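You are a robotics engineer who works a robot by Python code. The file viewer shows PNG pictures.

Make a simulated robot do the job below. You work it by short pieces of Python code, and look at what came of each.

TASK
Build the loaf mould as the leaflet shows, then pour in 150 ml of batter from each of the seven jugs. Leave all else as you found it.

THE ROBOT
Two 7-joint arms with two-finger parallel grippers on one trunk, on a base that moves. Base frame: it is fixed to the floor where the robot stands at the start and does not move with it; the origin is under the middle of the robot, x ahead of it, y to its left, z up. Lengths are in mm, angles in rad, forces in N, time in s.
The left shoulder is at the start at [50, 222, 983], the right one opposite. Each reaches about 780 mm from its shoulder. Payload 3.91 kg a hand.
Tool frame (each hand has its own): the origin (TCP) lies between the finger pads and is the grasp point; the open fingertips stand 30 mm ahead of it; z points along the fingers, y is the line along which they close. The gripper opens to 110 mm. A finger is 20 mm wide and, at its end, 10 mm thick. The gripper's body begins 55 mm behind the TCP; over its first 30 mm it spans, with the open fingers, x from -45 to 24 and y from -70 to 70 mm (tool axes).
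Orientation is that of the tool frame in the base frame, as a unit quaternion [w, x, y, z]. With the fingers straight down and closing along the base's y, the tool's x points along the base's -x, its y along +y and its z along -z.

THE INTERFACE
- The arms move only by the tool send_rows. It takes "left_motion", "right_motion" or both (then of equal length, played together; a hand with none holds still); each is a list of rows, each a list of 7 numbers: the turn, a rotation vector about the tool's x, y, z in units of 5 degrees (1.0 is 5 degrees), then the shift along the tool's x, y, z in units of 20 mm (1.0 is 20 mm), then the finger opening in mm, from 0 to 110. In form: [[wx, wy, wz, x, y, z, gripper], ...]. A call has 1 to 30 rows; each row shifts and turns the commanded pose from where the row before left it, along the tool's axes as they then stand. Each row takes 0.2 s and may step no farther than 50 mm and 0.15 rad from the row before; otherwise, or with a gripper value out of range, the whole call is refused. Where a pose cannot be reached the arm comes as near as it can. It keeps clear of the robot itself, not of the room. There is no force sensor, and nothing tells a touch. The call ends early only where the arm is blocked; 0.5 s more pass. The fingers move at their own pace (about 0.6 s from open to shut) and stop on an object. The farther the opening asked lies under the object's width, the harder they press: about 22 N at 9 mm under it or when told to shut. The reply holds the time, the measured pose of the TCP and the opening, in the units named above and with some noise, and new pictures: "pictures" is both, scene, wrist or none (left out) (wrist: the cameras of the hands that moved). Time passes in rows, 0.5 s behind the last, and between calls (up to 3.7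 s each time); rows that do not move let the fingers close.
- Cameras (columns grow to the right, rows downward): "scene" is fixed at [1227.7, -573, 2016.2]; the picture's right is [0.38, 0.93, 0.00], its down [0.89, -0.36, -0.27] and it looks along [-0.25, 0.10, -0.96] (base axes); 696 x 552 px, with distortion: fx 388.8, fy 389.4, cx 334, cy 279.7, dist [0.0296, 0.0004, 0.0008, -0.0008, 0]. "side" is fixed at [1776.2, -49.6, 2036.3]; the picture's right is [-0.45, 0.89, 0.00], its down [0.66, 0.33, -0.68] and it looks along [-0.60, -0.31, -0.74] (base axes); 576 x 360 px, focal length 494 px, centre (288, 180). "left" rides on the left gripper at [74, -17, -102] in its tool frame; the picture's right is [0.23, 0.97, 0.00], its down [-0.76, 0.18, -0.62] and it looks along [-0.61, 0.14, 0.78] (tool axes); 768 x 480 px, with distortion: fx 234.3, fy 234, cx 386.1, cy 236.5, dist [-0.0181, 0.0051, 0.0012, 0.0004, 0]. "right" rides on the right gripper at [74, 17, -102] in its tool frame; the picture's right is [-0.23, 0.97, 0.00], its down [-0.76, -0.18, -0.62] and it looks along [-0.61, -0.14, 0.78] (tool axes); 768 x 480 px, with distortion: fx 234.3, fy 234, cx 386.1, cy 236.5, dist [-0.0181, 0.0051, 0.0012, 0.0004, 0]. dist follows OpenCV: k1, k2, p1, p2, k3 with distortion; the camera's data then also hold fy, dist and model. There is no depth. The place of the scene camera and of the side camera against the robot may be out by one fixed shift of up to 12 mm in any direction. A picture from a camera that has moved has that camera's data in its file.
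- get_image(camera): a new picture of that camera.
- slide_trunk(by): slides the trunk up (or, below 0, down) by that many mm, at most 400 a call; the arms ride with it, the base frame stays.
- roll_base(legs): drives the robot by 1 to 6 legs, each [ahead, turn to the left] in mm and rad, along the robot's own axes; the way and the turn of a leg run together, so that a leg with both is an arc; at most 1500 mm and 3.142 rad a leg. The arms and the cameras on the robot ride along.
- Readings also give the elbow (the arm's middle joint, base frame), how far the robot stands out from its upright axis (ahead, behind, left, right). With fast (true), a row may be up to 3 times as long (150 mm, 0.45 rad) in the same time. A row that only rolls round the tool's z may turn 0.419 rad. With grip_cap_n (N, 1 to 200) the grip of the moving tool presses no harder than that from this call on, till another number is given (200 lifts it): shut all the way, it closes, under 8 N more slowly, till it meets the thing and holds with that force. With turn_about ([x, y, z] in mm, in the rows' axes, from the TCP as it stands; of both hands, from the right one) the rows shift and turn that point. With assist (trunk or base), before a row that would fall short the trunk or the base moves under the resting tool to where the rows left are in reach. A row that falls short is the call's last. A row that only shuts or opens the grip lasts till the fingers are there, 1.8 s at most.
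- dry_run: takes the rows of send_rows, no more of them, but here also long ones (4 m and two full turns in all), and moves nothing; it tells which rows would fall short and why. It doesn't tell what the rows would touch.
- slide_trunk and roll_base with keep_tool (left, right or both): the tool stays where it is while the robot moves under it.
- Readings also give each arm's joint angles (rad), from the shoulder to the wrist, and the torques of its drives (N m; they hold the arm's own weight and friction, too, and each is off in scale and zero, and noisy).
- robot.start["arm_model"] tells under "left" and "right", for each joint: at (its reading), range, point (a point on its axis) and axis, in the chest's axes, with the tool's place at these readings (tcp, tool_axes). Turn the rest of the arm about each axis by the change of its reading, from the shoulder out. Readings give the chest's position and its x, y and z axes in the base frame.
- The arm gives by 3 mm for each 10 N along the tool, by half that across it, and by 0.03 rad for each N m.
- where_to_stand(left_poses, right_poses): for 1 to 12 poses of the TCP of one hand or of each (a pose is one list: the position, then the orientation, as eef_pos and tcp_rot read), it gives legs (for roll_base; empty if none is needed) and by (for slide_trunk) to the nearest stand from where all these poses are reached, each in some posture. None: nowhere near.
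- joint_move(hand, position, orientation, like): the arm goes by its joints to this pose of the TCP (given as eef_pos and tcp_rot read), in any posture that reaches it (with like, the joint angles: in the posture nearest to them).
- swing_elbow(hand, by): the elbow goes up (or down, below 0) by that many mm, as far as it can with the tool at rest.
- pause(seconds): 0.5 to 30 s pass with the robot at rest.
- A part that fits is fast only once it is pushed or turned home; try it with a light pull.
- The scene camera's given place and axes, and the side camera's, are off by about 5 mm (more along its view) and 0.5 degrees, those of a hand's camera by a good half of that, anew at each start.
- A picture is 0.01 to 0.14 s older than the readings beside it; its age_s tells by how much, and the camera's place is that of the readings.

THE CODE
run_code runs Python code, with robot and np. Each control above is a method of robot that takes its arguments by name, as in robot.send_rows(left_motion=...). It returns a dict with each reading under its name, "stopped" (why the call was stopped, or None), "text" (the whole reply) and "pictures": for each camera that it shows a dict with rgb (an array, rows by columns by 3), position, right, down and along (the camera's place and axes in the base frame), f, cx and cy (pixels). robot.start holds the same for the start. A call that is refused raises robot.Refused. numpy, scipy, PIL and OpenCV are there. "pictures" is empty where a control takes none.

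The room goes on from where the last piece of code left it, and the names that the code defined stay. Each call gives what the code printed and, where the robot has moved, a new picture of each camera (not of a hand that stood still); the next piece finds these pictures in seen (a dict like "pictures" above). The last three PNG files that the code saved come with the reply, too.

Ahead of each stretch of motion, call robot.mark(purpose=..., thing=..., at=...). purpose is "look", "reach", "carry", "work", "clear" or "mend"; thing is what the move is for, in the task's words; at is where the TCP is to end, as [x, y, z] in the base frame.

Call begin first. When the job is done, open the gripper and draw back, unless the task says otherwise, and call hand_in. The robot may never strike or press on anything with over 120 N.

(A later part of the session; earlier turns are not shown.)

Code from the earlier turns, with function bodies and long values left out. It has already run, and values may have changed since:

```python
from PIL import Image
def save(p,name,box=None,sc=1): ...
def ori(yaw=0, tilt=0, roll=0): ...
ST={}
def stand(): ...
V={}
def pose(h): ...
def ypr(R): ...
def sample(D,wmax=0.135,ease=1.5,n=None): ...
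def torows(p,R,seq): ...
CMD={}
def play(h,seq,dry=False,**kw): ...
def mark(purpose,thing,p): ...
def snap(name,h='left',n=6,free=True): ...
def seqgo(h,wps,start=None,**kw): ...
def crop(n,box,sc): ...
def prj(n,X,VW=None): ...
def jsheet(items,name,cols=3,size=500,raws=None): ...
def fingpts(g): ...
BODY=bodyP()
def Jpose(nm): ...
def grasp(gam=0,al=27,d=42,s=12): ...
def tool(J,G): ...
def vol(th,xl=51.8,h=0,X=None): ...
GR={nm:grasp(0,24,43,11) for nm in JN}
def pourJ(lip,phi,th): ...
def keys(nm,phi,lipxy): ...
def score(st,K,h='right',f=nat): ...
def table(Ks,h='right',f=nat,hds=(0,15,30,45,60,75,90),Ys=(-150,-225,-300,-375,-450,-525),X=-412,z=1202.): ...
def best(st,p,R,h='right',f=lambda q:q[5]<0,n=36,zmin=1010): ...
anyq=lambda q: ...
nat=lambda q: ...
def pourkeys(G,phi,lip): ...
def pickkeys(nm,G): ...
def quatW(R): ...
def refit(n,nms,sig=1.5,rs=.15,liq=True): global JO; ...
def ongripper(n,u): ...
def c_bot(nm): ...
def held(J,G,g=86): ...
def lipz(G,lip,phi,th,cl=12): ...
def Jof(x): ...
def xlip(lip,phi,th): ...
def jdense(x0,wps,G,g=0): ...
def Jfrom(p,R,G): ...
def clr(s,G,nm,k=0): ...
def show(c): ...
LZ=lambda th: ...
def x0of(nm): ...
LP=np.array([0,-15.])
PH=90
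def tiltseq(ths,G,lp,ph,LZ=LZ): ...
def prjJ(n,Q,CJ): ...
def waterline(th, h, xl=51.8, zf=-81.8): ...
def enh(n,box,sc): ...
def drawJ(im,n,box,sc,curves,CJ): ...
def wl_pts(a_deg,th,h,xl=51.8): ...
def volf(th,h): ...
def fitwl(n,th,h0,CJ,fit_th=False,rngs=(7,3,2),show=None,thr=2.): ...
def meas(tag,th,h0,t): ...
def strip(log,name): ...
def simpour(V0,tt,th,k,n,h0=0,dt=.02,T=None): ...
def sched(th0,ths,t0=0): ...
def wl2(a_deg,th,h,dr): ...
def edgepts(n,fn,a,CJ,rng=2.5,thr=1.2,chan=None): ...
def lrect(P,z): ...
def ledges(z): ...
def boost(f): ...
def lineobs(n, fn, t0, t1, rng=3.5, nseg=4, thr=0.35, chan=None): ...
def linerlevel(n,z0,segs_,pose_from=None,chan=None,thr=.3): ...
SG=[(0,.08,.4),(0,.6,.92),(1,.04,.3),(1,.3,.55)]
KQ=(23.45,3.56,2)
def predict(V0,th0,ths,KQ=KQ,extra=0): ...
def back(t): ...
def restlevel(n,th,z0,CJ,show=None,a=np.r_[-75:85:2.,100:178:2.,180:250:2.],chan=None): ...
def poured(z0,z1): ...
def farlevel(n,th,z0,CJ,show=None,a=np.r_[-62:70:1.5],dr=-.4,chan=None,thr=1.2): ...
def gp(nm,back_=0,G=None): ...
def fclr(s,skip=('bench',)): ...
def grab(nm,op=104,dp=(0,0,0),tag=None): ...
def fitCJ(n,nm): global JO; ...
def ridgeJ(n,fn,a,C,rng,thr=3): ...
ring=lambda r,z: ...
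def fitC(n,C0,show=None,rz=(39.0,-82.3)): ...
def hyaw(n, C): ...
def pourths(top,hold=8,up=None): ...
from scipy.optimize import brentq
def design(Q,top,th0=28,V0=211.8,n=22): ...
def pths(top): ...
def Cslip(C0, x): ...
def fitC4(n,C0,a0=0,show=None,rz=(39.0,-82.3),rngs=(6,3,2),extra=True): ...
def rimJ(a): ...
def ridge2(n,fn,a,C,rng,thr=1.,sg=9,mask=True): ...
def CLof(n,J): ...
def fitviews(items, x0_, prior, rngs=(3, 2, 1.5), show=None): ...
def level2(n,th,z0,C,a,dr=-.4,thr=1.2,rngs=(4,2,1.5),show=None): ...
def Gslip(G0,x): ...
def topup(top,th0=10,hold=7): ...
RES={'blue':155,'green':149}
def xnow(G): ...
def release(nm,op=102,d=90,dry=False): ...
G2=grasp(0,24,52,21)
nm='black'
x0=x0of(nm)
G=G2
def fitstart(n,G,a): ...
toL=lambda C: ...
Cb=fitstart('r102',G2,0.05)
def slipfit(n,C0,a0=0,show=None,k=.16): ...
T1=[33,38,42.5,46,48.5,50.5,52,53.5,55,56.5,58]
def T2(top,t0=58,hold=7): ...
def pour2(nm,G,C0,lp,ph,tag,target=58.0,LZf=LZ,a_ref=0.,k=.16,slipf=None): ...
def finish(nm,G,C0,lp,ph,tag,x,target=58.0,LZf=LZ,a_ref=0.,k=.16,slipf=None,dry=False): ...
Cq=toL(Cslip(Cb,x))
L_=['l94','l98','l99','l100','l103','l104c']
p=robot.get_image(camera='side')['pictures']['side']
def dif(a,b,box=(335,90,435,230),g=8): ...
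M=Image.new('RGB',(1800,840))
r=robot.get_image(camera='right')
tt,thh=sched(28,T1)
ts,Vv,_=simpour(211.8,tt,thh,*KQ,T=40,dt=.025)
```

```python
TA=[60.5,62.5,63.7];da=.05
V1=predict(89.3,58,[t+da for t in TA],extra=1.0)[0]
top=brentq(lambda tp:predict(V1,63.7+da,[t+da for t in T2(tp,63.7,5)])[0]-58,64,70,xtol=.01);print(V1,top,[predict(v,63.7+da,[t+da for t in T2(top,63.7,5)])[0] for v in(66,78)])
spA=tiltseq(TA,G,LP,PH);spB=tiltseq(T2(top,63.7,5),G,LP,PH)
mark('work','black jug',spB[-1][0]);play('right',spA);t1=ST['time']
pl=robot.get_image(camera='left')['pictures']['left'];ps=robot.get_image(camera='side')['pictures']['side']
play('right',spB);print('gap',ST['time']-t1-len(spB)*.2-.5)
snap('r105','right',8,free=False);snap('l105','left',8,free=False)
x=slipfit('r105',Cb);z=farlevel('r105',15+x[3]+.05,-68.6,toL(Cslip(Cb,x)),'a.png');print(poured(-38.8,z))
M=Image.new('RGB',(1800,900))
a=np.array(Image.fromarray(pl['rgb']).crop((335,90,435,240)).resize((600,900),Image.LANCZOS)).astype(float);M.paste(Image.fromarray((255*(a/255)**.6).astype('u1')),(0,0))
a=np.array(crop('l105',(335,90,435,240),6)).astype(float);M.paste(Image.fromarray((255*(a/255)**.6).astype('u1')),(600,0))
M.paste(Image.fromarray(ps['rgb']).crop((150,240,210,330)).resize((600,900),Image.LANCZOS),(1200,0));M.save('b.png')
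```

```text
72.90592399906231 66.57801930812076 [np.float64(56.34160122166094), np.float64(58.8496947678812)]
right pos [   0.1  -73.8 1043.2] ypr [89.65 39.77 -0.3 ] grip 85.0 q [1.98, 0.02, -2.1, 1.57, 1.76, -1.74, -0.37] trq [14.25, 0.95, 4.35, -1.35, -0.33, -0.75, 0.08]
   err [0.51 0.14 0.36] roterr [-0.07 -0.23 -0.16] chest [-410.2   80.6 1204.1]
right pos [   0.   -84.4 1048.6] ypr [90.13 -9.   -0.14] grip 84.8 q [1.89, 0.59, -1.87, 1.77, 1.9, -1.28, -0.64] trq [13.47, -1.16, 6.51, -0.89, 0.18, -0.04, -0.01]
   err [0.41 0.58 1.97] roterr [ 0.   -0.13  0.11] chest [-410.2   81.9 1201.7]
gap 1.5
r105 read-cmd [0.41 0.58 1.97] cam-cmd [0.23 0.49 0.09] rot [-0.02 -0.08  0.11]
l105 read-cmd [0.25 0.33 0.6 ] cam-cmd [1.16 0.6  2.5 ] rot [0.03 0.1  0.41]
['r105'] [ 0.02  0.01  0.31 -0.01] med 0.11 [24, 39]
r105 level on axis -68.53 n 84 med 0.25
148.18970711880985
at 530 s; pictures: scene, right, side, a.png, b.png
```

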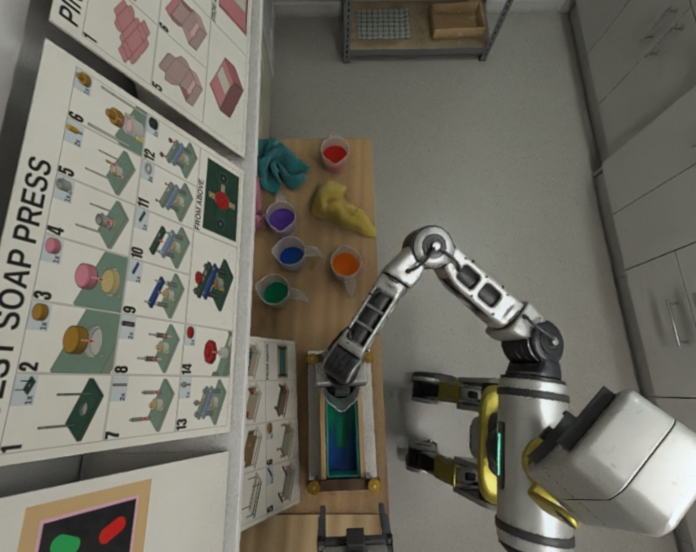

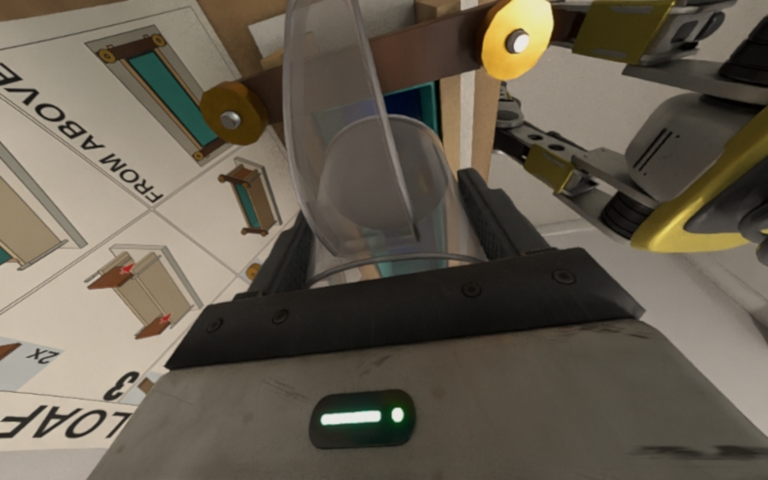

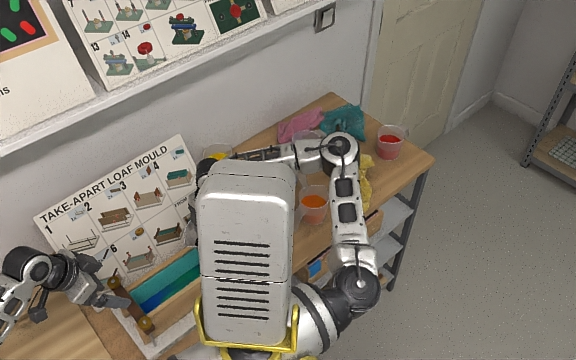

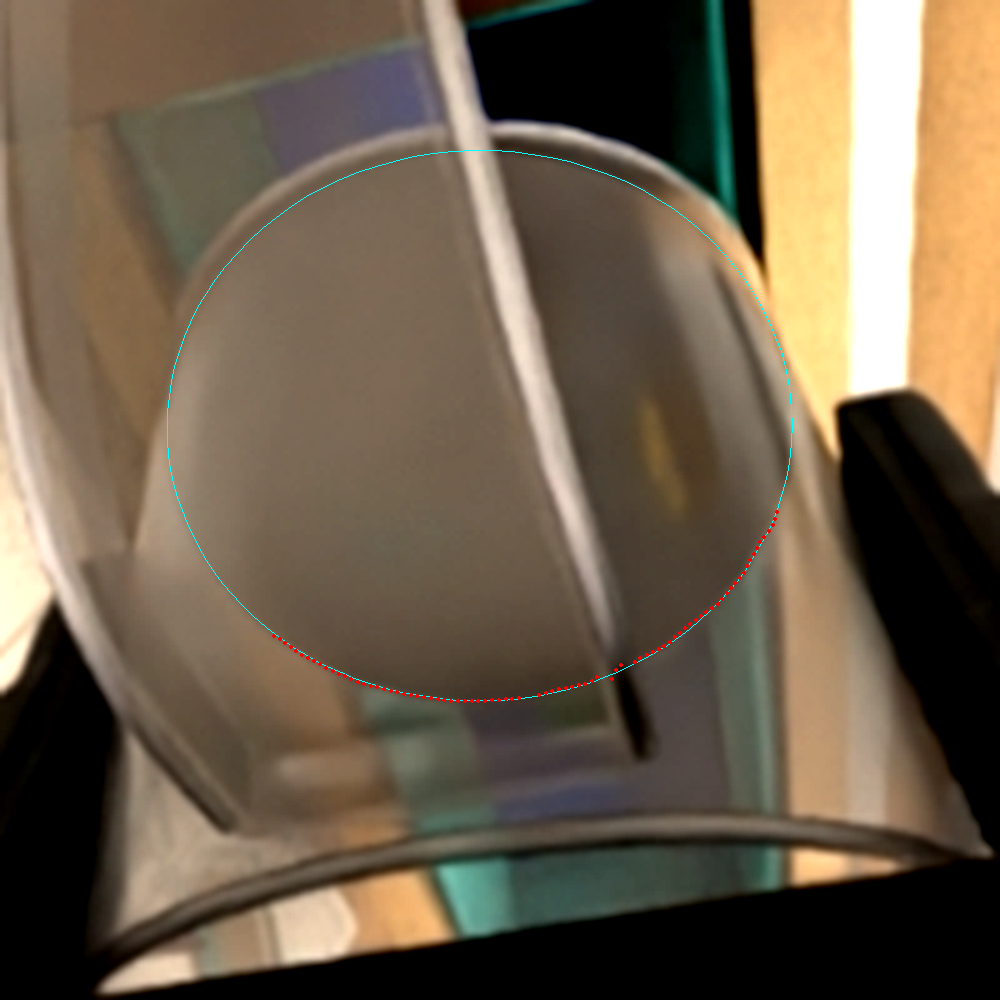

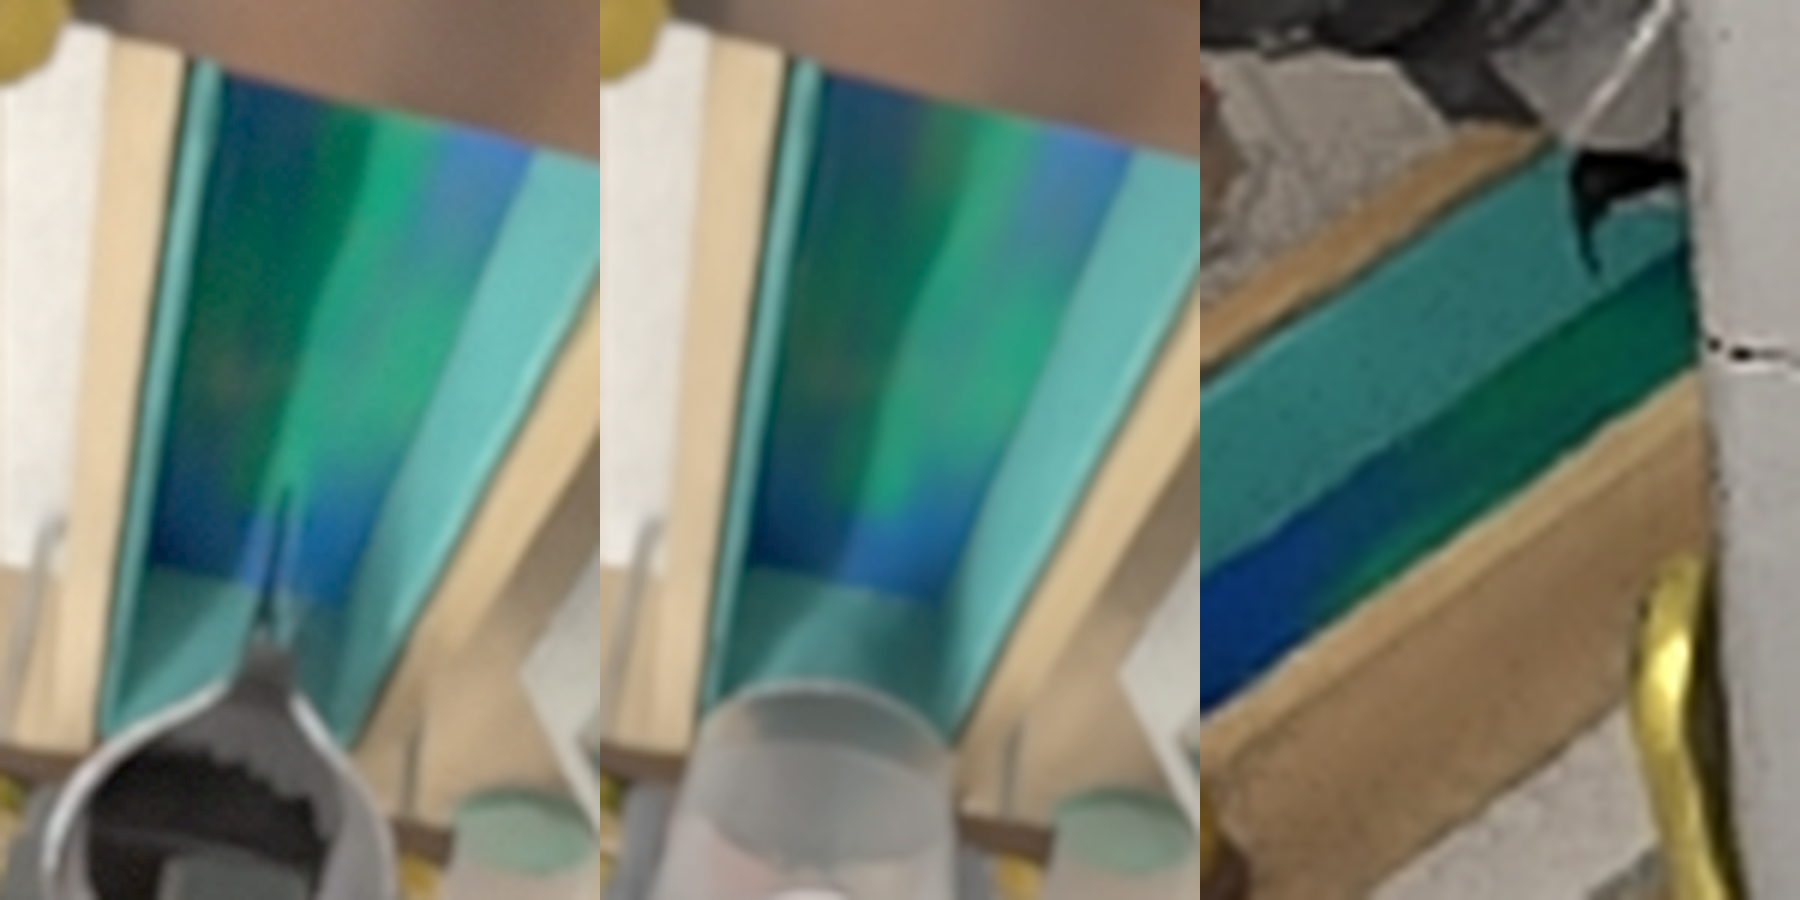

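```python
RES['black']=148
def avg(cam,n=8): return np.mean([robot.get_image(camera=cam)['pictures'][cam]['rgb'].astype(float) for i in range(n)],0)
A=avg('scene');Image.fromarray((255*(A/255)**.7).astype('u1')).crop((240,280,480,552)).resize((1200,1360),Image.LANCZOS).save('a.png')
A=avg('side');Image.fromarray((255*(A/255)**.8).astype('u1')).crop((60,160,460,360)).resize((1600,800),Image.LANCZOS).save('b.png')
snap('l106','left',10,free=False);Image.fromarray((255*(V['l106']['rgb']/255)**.7).astype('u1')).crop((280,0,540,300)).resize((1170,1350),Image.LANCZOS).save('c.png')
```

```text
l106 read-cmd [0.25 0.33 0.6 ] cam-cmd [1.16 0.6  2.5 ] rot [0.03 0.1  0.41]
at 530 s; pictures: a.png, b.png, c.png
```

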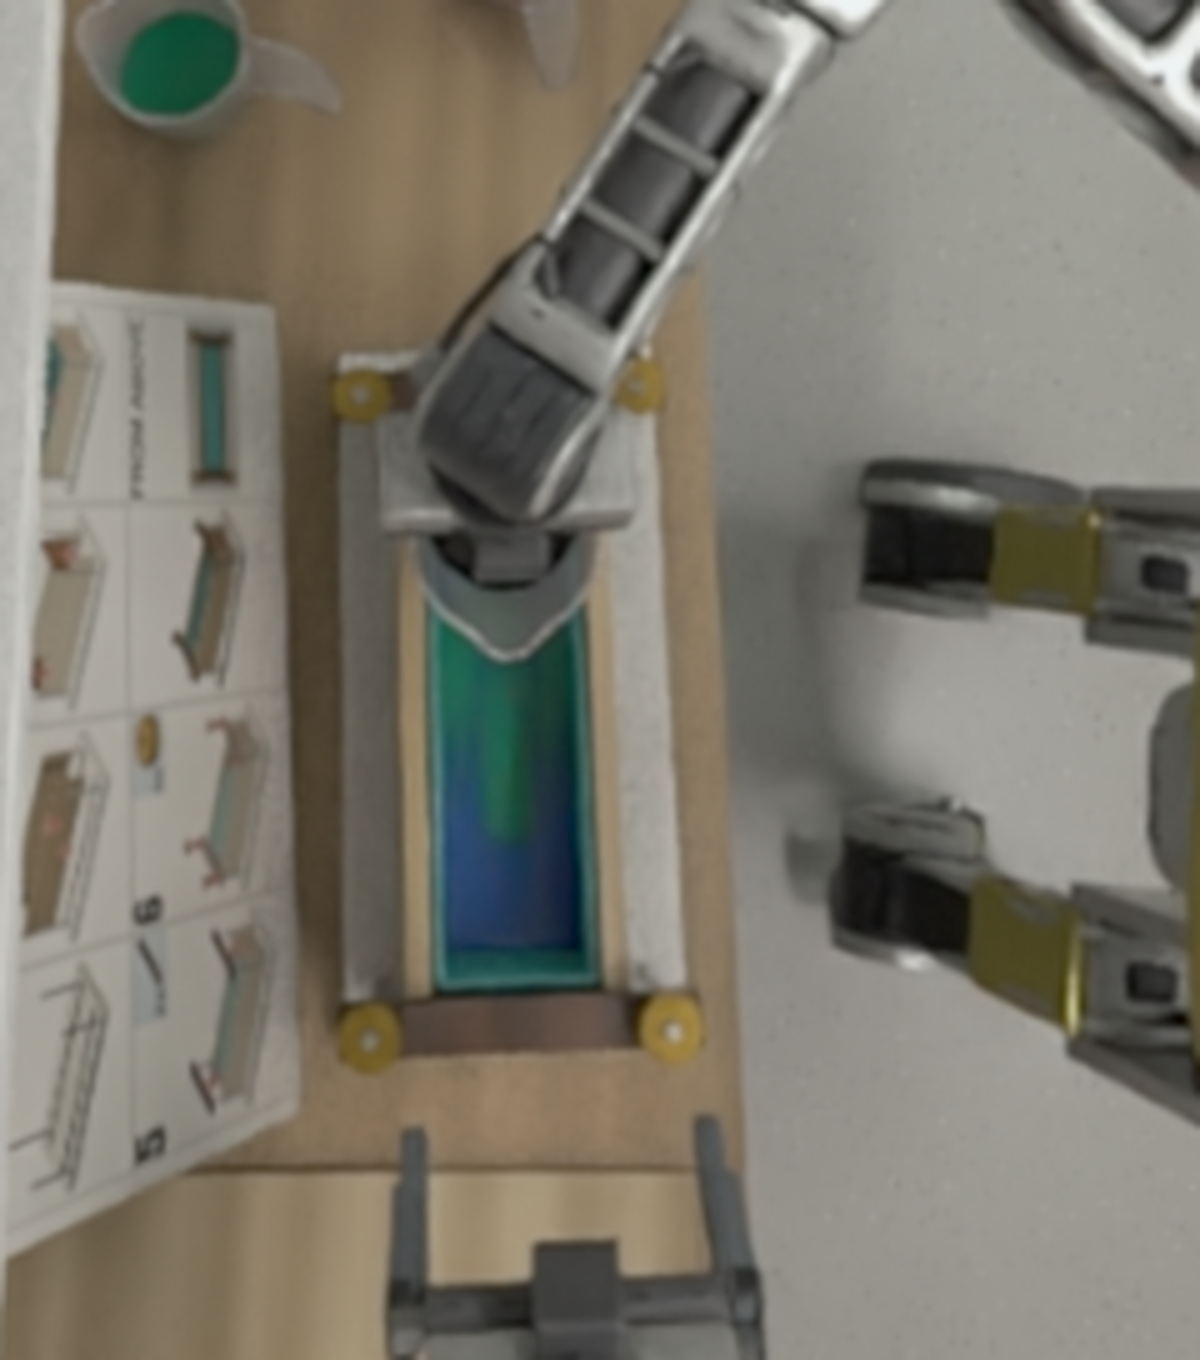

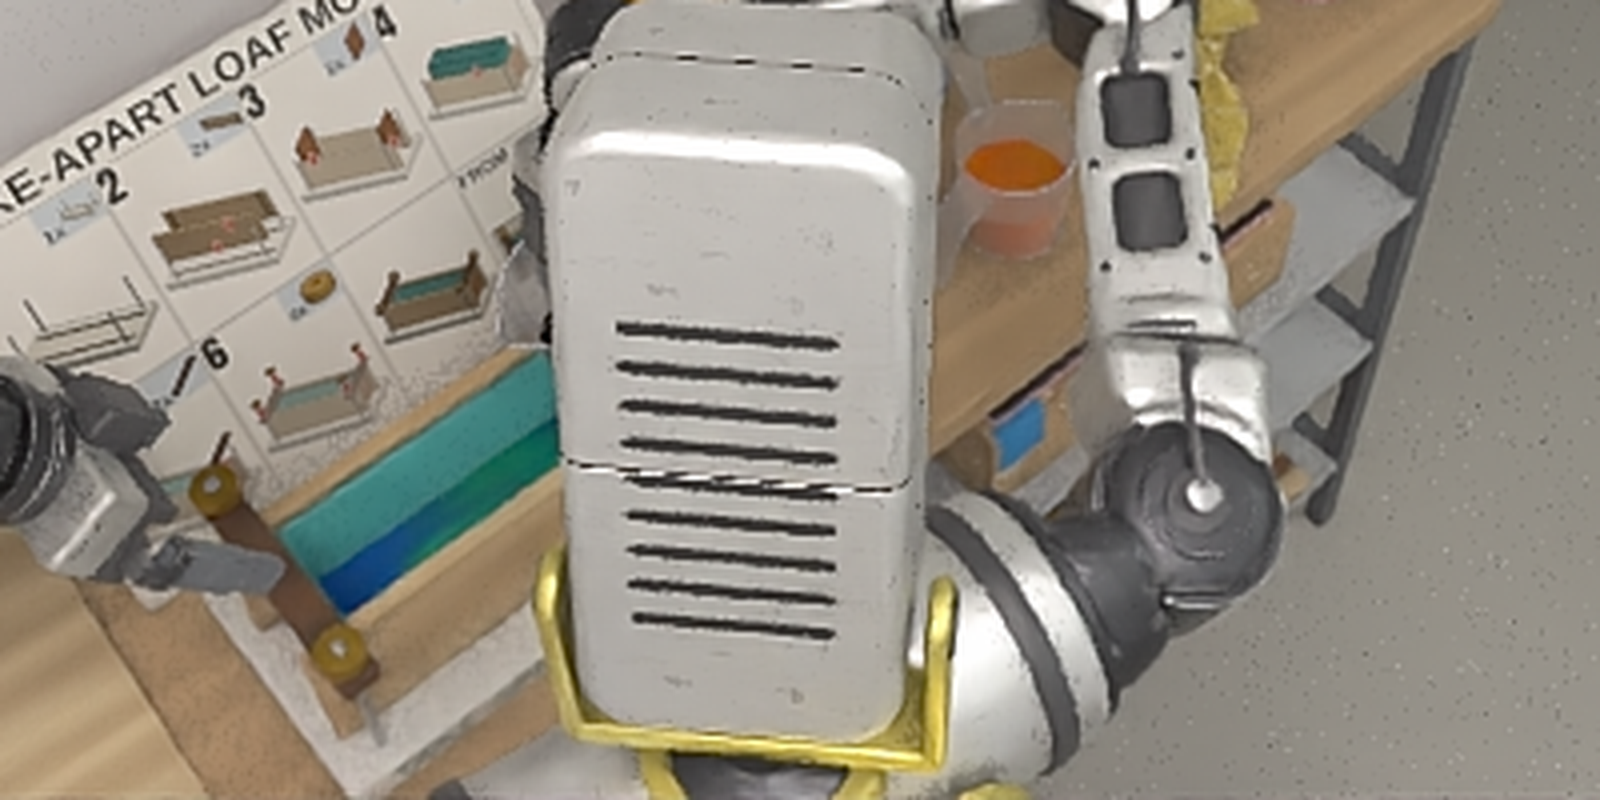

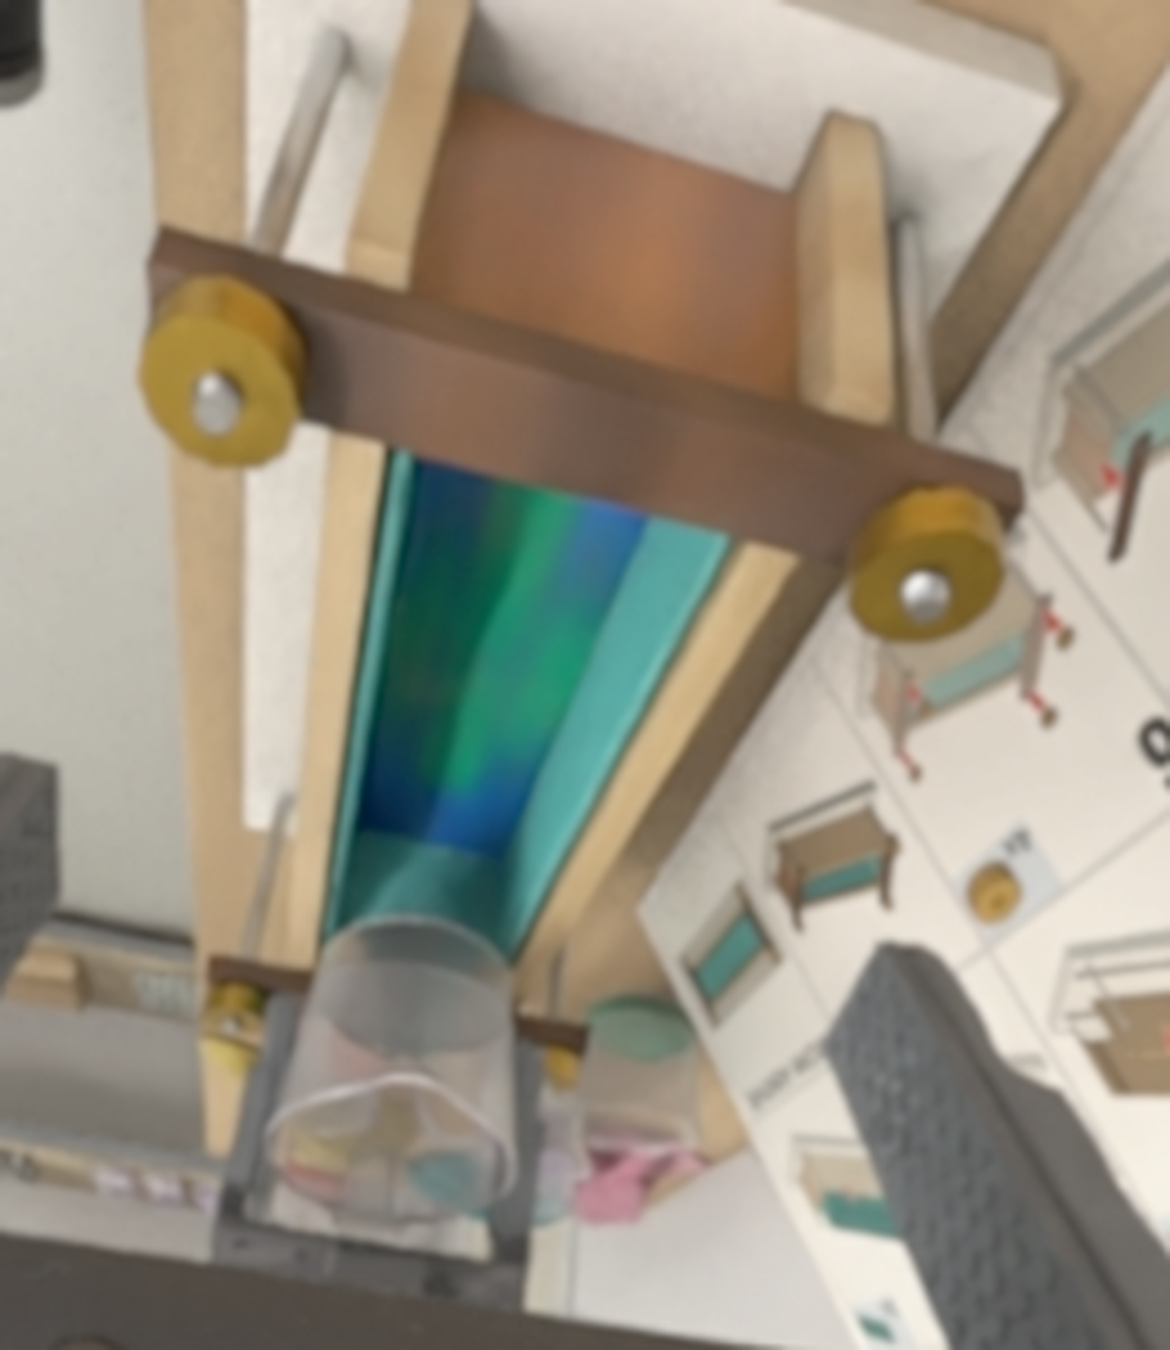

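```python
from scipy.spatial import cKDTree
print(BODY.min(0),BODY.max(0),len(BODY))
def leftpts(pl=None):
    p,R=pl or CMD['left'];return p+np.vstack([BODY,fingpts(110)])@R.T
def handgap(s,G,pl=None):
    T=cKDTree(leftpts(pl));return [round(T.query(held(Jfrom(x[0],x[1],G),G))[0].min()) for x in s]
for ly in(-15,20,35,50):
    sp=tiltseq([15,28,45,58,67],G2,(0,ly),90);print(ly,handgap(sp,G2),[c[0] for c in clr(sp,G2,'orange')])
xs=xnow(G);print(xs)
wps=[(np.r_[0,-130,1124,78,6],28,40),(x0+[0,-6,160,20,0],34,50),(x0+[0,0,14,0,0],26,4),(x0+[0,0,-.5,0,0],8,0)]
s=sample(jdense(xs,wps,G),wmax=.135,ease=1.8);print(len(s));show(clr(s,G,nm));play('right',s,dry=True)
```

```text
[ -58.    -57.41 -235.  ] [102.    57.41 -55.  ] 1258
-15 [187, 190, 125, 70, 50] [np.float64(15.7), np.float64(15.4), np.float64(14.8), np.float64(14.9), np.float64(17.0)]
20 [154, 155, 93, 36, 26] [np.float64(15.7), np.float64(15.4), np.float64(14.8), np.float64(14.9), np.float64(17.0)]
35 [141, 140, 78, 21, 18] [np.float64(15.7), np.float64(15.4), np.float64(14.8), np.float64(14.9), np.float64(17.0)]
50 [127, 125, 65, 7, 9] [np.float64(15.7), np.float64(15.4), np.float64(14.8), np.float64(14.9), np.float64(17.0)]
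[  -0.    -65.81 1078.61   90.     15.  ]
18
20mo 21mo 26mo 31mo 32mo 32mo 35mo 41mo 44mo 47mo 43mo 36mo 32mo 30mo 26mo 16mo 14mo 14mo
18 rows every row is in reach
at 530 s; pictures: scene, side
```

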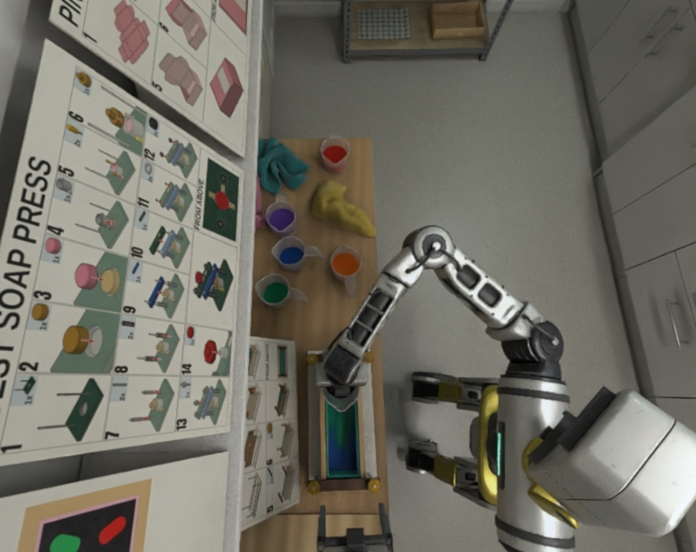

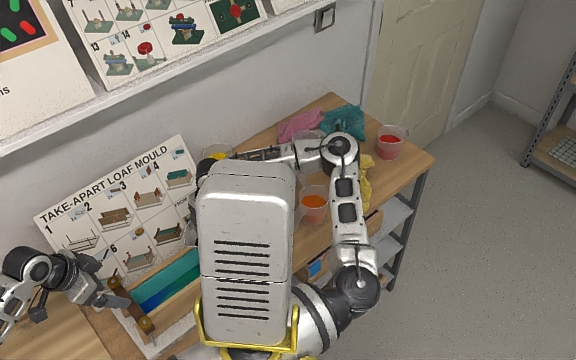

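```python
mark('carry','black jug',s[-1][0]);play('right',s)
snap('r107','right',6,free=False);snap('l107','left',6,free=False)
x=slipfit('r107',Cb);z=farlevel('r107',0,-68.7,toL(Cslip(Cb,x)),'a.png');print(poured(-38.8,z))
print('liner',linerlevel('l107',903,SG,'l84'))
s1=release('black',101,dry=True)
pg,Rg=gp('orange')
s2=seqgo('right',[((s1[-1][0]+pg-88*Rg[:,2])/2+[0,0,14],ori(-37,24),101,36,60),(pg-88*Rg[:,2],Rg,101,36,0)],start=s1[-1],ease=1.5);show(fclr(s2));play('right',s1+s2,dry=True)
save(V['l107'],'b.png',(280,60,500,280),4)
```

```text
right pos [ -10.8 -245.   910.2] ypr [  6.86 -23.92  -0.02] grip 84.8 q [1.68, 1.07, -2.13, 1.99, 1.08, -0.82, 0.85] trq [10.2, -1.4, 5.72, 0.86, -0.08, 0.25, 0.0]
   err [-0.84  0.41 -0.28] roterr [-0.03  0.08  0.27] chest [-410.8   81.5 1205.5]
r107 read-cmd [-0.84  0.41 -0.28] cam-cmd [-2.1   0.54  1.61] rot [-0.03  0.11  0.29]
l107 read-cmd [0.25 0.33 0.4 ] cam-cmd [1.24 0.63 2.2 ] rot [0.02 0.15 0.39]
['r107'] [ 0.02 -0.    0.06 -0.19] med 0.12 [25, 43]
r107 level on axis -68.95 n 84 med 0.10
150.20964964312634
liner [902.57, 901.93, 904.61, 905.97]
6bl 6bl 6bl 6bl 7bl 18bl 23mo
24bl 20bl 22bl 25bl 26bl 27bl 27bl 26bl 32or 30or 28or 26or 25or
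20 rows every row is in reach
at 534 s; pictures: scene, right, side, a.png, b.png
```

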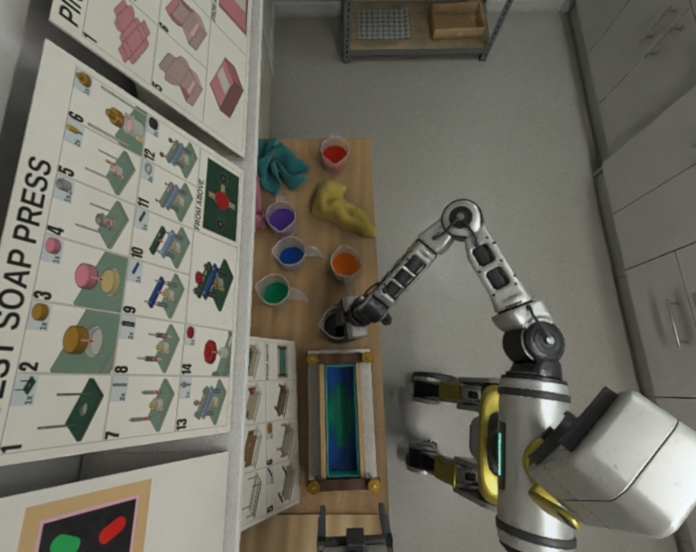

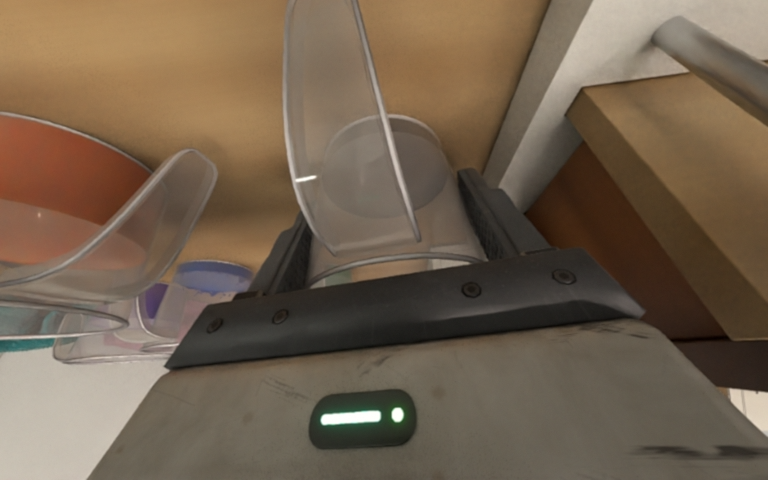

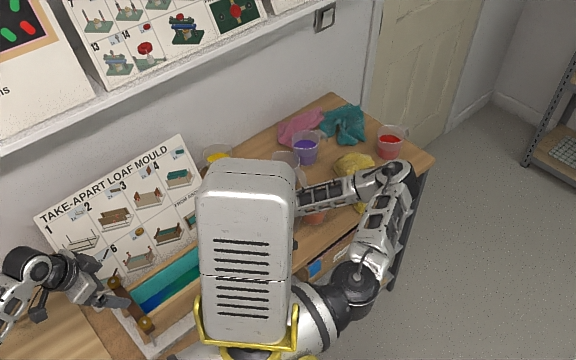

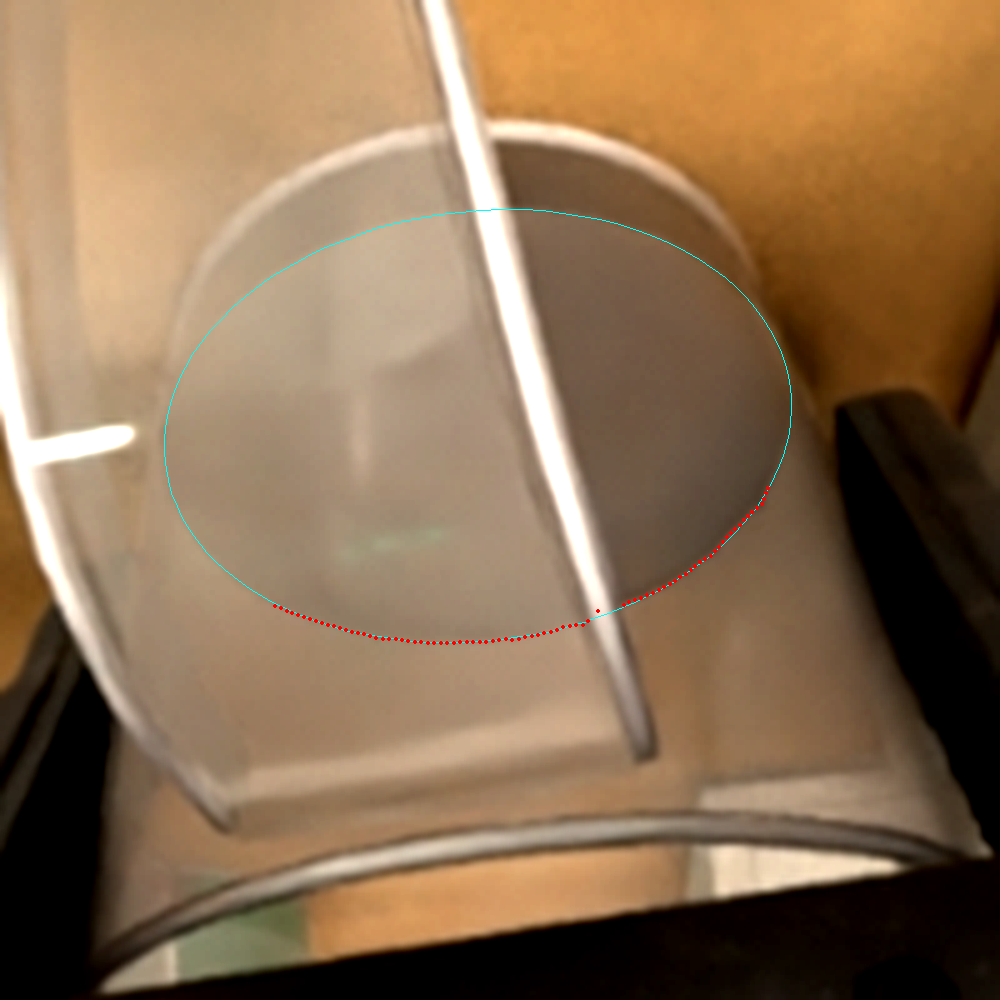

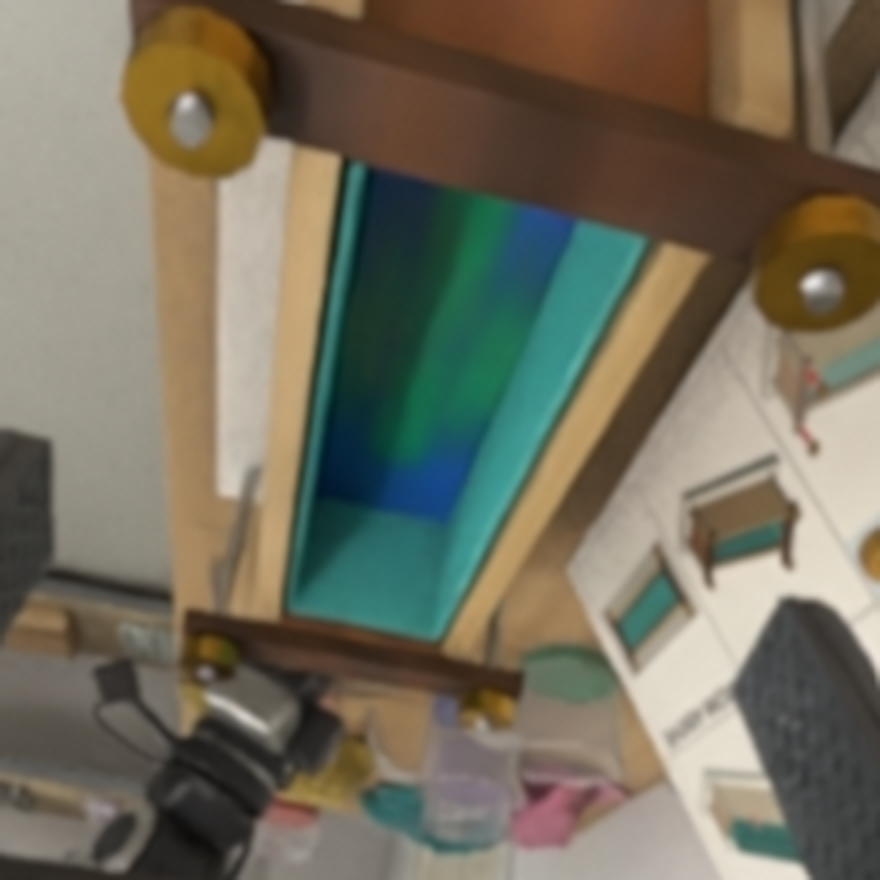

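```python
RES['black']=149
release('black',101);mark('reach','orange jug',pg);play('right',s2)
snap('r108','right',6);refit('r108',['orange']);jsheet([('r108','orange')],'a.png',1,800)
for ph in(60,45,20,0,-45,-90):
    for ly in(45,70):
        zs=[lipz(G2,(0,ly),ph,t,14) for t in(15,28,45,58,67)];f=lambda t:np.interp(t,[15,28,45,58,67],zs)
        sp=tiltseq([15,28,45,58,67],G2,(0,ly),ph,f);print(ph,ly,zs,handgap(sp,G2),round(score(stand(),[(a[0],a[1]) for a in sp[::2]]),2))
```

```text
6bl 6bl 6bl 6bl 7bl 18bl 23mo
right pos [ -47.1 -249.6  993.3] ypr [  6.34 -23.91   0.09] grip 101.0 q [1.86, 1.26, -2.04, 2.21, 1.24, -1.04, 0.76] trq [8.54, -3.14, 5.59, 0.55, -0.21, 0.2, 0.0]
   err [-0.77  0.02  0.6 ] roterr [ 0.07  0.1  -0.2 ] chest [-410.9   81.4 1205.5]
right pos [ -36.6 -379.4  991.5] ypr [-81.3  -24.01   0.16] grip 101.0 q [1.85, 1.12, -2.04, 1.85, 1.24, -1.5, 2.0] trq [10.73, -2.38, 5.73, -0.01, -0.36, -0.11, -0.01]
   err [0.65 0.01 0.12] roterr [ 0.02 -0.14  0.23] chest [-410.3   81.5 1202.5]
r108 read-cmd [0.65 0.01 0.12] cam-cmd [0.14 0.26 0.73] rot [ 0.05 -0.05  0.19]
r108 tcp-cmd [0.31 1.92 2.08] [ 0.03 -0.03  0.13]
60 45 [np.float64(1067.0), np.float64(1058.0), np.float64(1041.0), np.float64(1025.0), np.float64(1013.0)] [129, 122, 74, 30, 9] 0.12
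60 70 [np.float64(1067.0), np.float64(1058.0), np.float64(1041.0), np.float64(1025.0), np.float64(1013.0)] [106, 98, 50, 8, 1] 0.06
45 45 [np.float64(1068.0), np.float64(1059.0), np.float64(1042.0), np.float64(1025.0), np.float64(1012.0)] [115, 107, 75, 42, 29] 0.12
45 70 [np.float64(1068.0), np.float64(1059.0), np.float64(1042.0), np.float64(1025.0), np.float64(1012.0)] [90, 82, 51, 21, 8] 0.07
20 45 [np.float64(1068.0), np.float64(1059.0), np.float64(1039.0), np.float64(1017.0), np.float64(1005.0)] [84, 80, 74, 64, 52] 0.17
20 70 [np.float64(1068.0), np.float64(1059.0), np.float64(1039.0), np.float64(1017.0), np.float64(1005.0)] [59, 55, 49, 40, 31] 0.14
0 45 [np.float64(1068.0), np.float64(1059.0), np.float64(1033.0), np.float64(1014.0), np.float64(1001.0)] [59, 58, 60, 66, 63] 0.26
0 70 [np.float64(1068.0), np.float64(1059.0), np.float64(1033.0), np.float64(1014.0), np.float64(1001.0)] [34, 33, 36, 43, 39] 0.24
-45 45 [np.float64(1081.0), np.float64(1061.0), np.float64(1042.0), np.float64(1025.0), np.float64(1012.0)] [2, 2, 11, 22, 36] 0.39
-45 70 [np.float64(1085.0), np.float64(1071.0), np.float64(1057.0), np.float64(1050.0), np.float64(1041.0)] [1, 1, 2, 13, 21] 0.31
-90 45 [np.float64(1064.0), np.float64(1051.0), np.float64(1031.0), np.float64(1019.0), np.float64(1012.0)] [1, 1, 13, 26, 31] 0.18
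-90 70 [np.float64(1071.0), np.float64(1062.0), np.float64(1053.0), np.float64(1037.0), np.float64(1025.0)] [1, 1, 1, 10, 26] 0.15
at 539 s; pictures: scene, right, side, a.png
```

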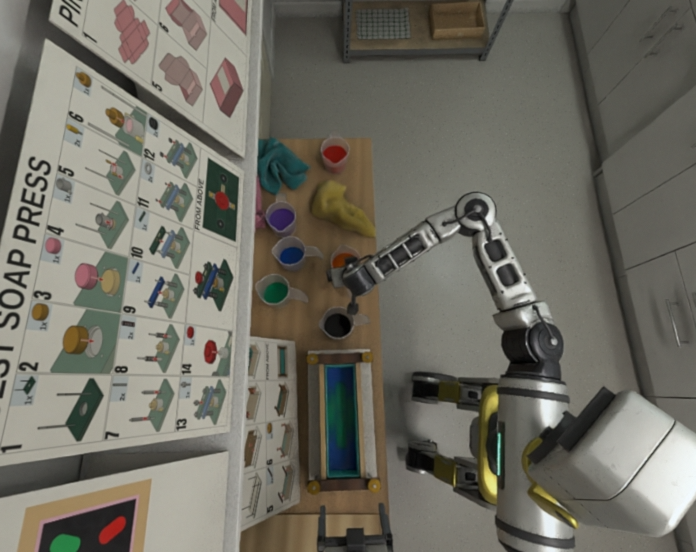

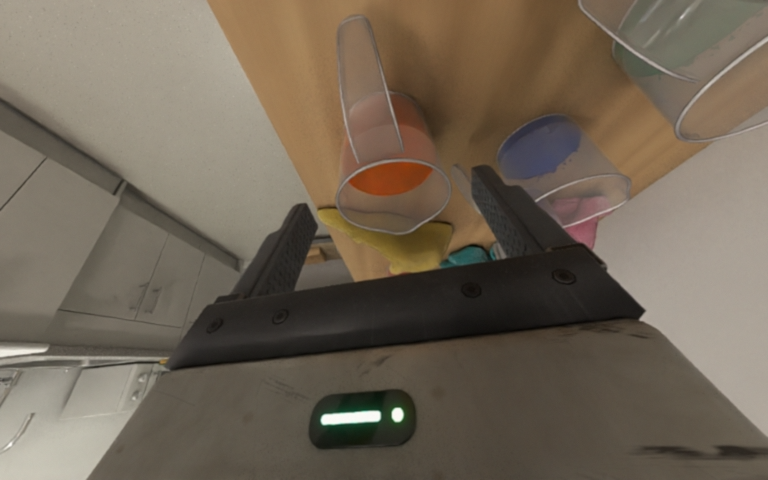

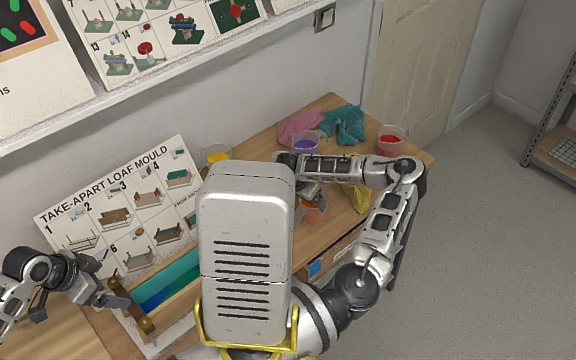

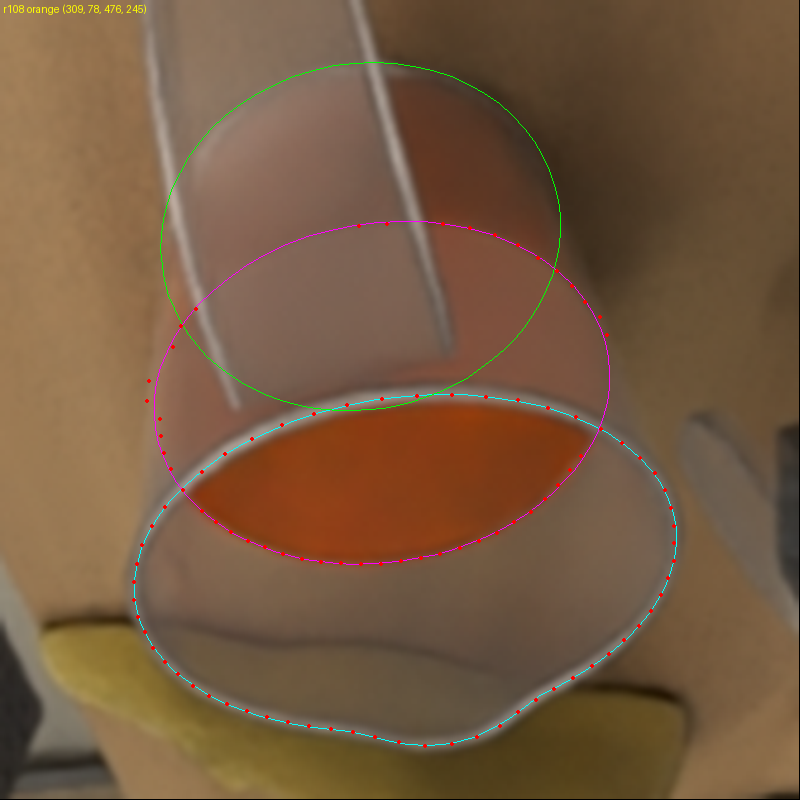

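```python
nm='orange';G=GR[nm];x0=x0of(nm)
grab(nm,102,(0,0.4,0.3))
snap('r109','right',8,free=False)
a_=0.47-(ypr(pose('right')[1])[1]+24.06);print('a',a_)
Cb=fitstart('r109',G,a_);print(level2('r109',0,-38.8,toL(Cb),np.r_[-62:70:1.5]),level2('r109',0,-38.8,toL(Cb),np.r_[125:175:1.5],thr=.6))
lp=(-4,45);ph=0
def mkLZ(G,lp,ph,cl=14,ths=(15,22,28,37,45,52,58,63,67)):
    zs=[lipz(G,lp,ph,t,cl) for t in ths];print(zs);return lambda t:np.interp(t,ths,zs)
LZo=mkLZ(G,lp,ph)
wps=[(x0+[0,0,150,4,0],24,60),(np.r_[-40,-170,1130,-25,3],42,70),(np.r_[-50,-10,1100,-3,14],38,30),(xlip(np.r_[lp,LZo(28)],ph,28),26,0)]
s=sample(jdense(x0,wps,G),wmax=.125,ease=2.5);print(len(s));show(clr(s,G,nm));print(handgap(s,G));play('right',s,dry=True)
sp=tiltseq(T1+T2(66.8),G,lp,ph,LZo);show(clr(sp,G,nm));print(handgap(sp,G))
print(robot.dry_run(right_motion=torows(*CMD['right'],s[2::3]+[s[-1]]+sp[1::2]))['text'])
```

```text
18or 7or 7or 7or 7or 6bl
right pos [ -32.9 -414.4  910.6] ypr [-81.28 -24.02   0.03] grip 85.5 q [1.67, 1.09, -2.1, 1.68, 1.15, -1.27, 1.98] trq [11.4, -1.13, 5.49, 0.55, -0.36, -0.13, 0.06]
   err [-0.98 -0.02 -0.68] roterr [-0.01 -0.03  0.21] chest [-410.1   81.  1202.6]
r109 read-cmd [-0.98 -0.02 -0.68] cam-cmd [-0.61  0.57  0.35] rot [ 0.03 -0.    0.16]
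a 0.42741318944729056
['r109'] [0.92 0.19 0.71] med 0.12 [25, 36]
(np.float64(-37.94), 70) (np.float64(-39.47), 29)
[np.float64(1069.0), np.float64(1064.0), np.float64(1059.0), np.float64(1047.0), np.float64(1031.0), np.float64(1020.0), np.float64(1009.0), np.float64(1005.0), np.float64(1001.0)]
22
10bl 16bl 23bl 33bl 42bl 56bl 60gr 60gr 60gr 60gr 60gr 57mo 37mo 34mo 31mo 25mo 29mo 37mo 28mo 20mo 15mo 14mo
[427, 427, 429, 428, 425, 421, 408, 381, 353, 328, 306, 288, 271, 251, 230, 199, 165, 131, 102, 77, 63, 58]
22 rows every row is in reach
13mo 14mo 15mo 14mo 14mo 14mo 14mo 14mo 14mo 15mo 14mo 14mo 14mo 14mo 14mo 14mo 14mo 14mo 14mo 14mo 14mo 14mo 14mo 14mo 14mo 14mo 13mo 14mo 14mo 14mo
[58, 58, 59, 59, 60, 61, 62, 63, 64, 65, 65, 66, 65, 64, 64, 64, 64, 64, 64, 64, 64, 64, 65, 63, 59, 58, 58, 58, 58, 58]
every row is in reach
at 541 s; pictures: scene, right, side
```

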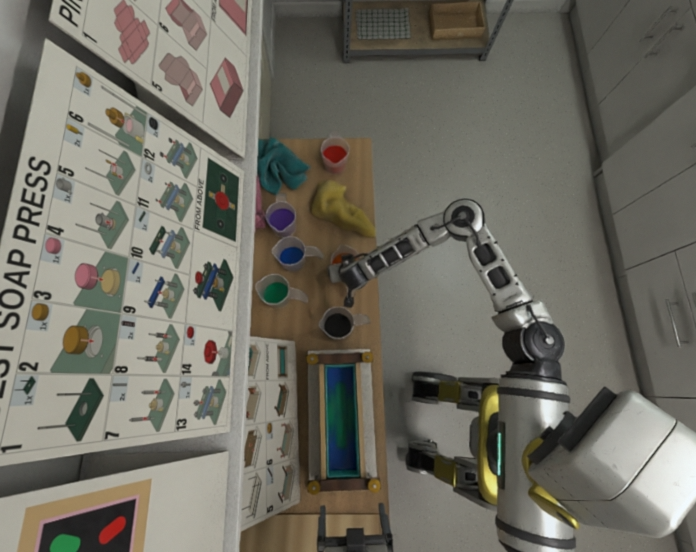

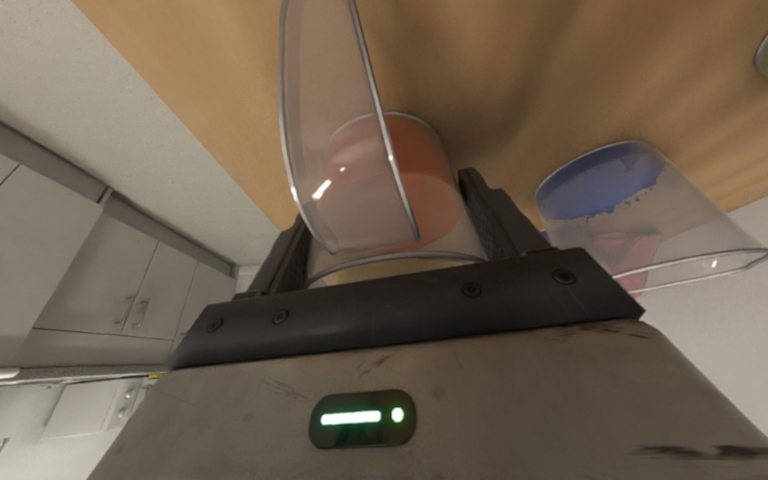

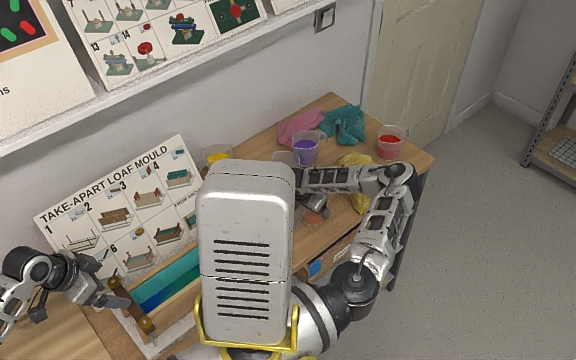

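```python
snap('r110','right',8,free=False)
print(ypr(pose('right')[1]),[ypr(x[1]) for x in V['r110']['three']])
for a in(0.43,1.0,1.5):
    C=fitstart('r110',G,a);th=a-a_
    print(a,level2('r110',th,-38.8,toL(C),np.r_[-62:70:1.5]),level2('r110',th,-38.8,toL(C),np.r_[125:175:1.5],thr=.6))
M=Image.new('RGB',(1600,928))
for i,n in enumerate(('r102','r110')): M.paste(crop(n,(250,0,500,290),3.2),(800*i,0))
M.save('b.png')
```

```text
r110 read-cmd [-0.98 -0.02 -0.68] cam-cmd [-0.61  0.57  0.35] rot [ 0.03 -0.    0.16]
[-81.28 -24.02   0.03] [array([-81.28, -24.02,   0.03]), array([-81.36, -23.92,  -0.02])]
['r110'] [0.92 0.21 0.71] med 0.18 [26, 38]
0.43 (np.float64(-37.92), 70) (np.float64(-39.48), 30)
['r110'] [0.12 0.3  1.65] med 0.1 [26, 38]
1.0 (np.float64(-37.34), 72) (np.float64(-39.38), 30)
['r110'] [-0.58  0.39  2.45] med 0.1 [26, 38]
1.5 (np.float64(-36.85), 69) (np.float64(-39.26), 29)
at 541 s; pictures: b.png
```

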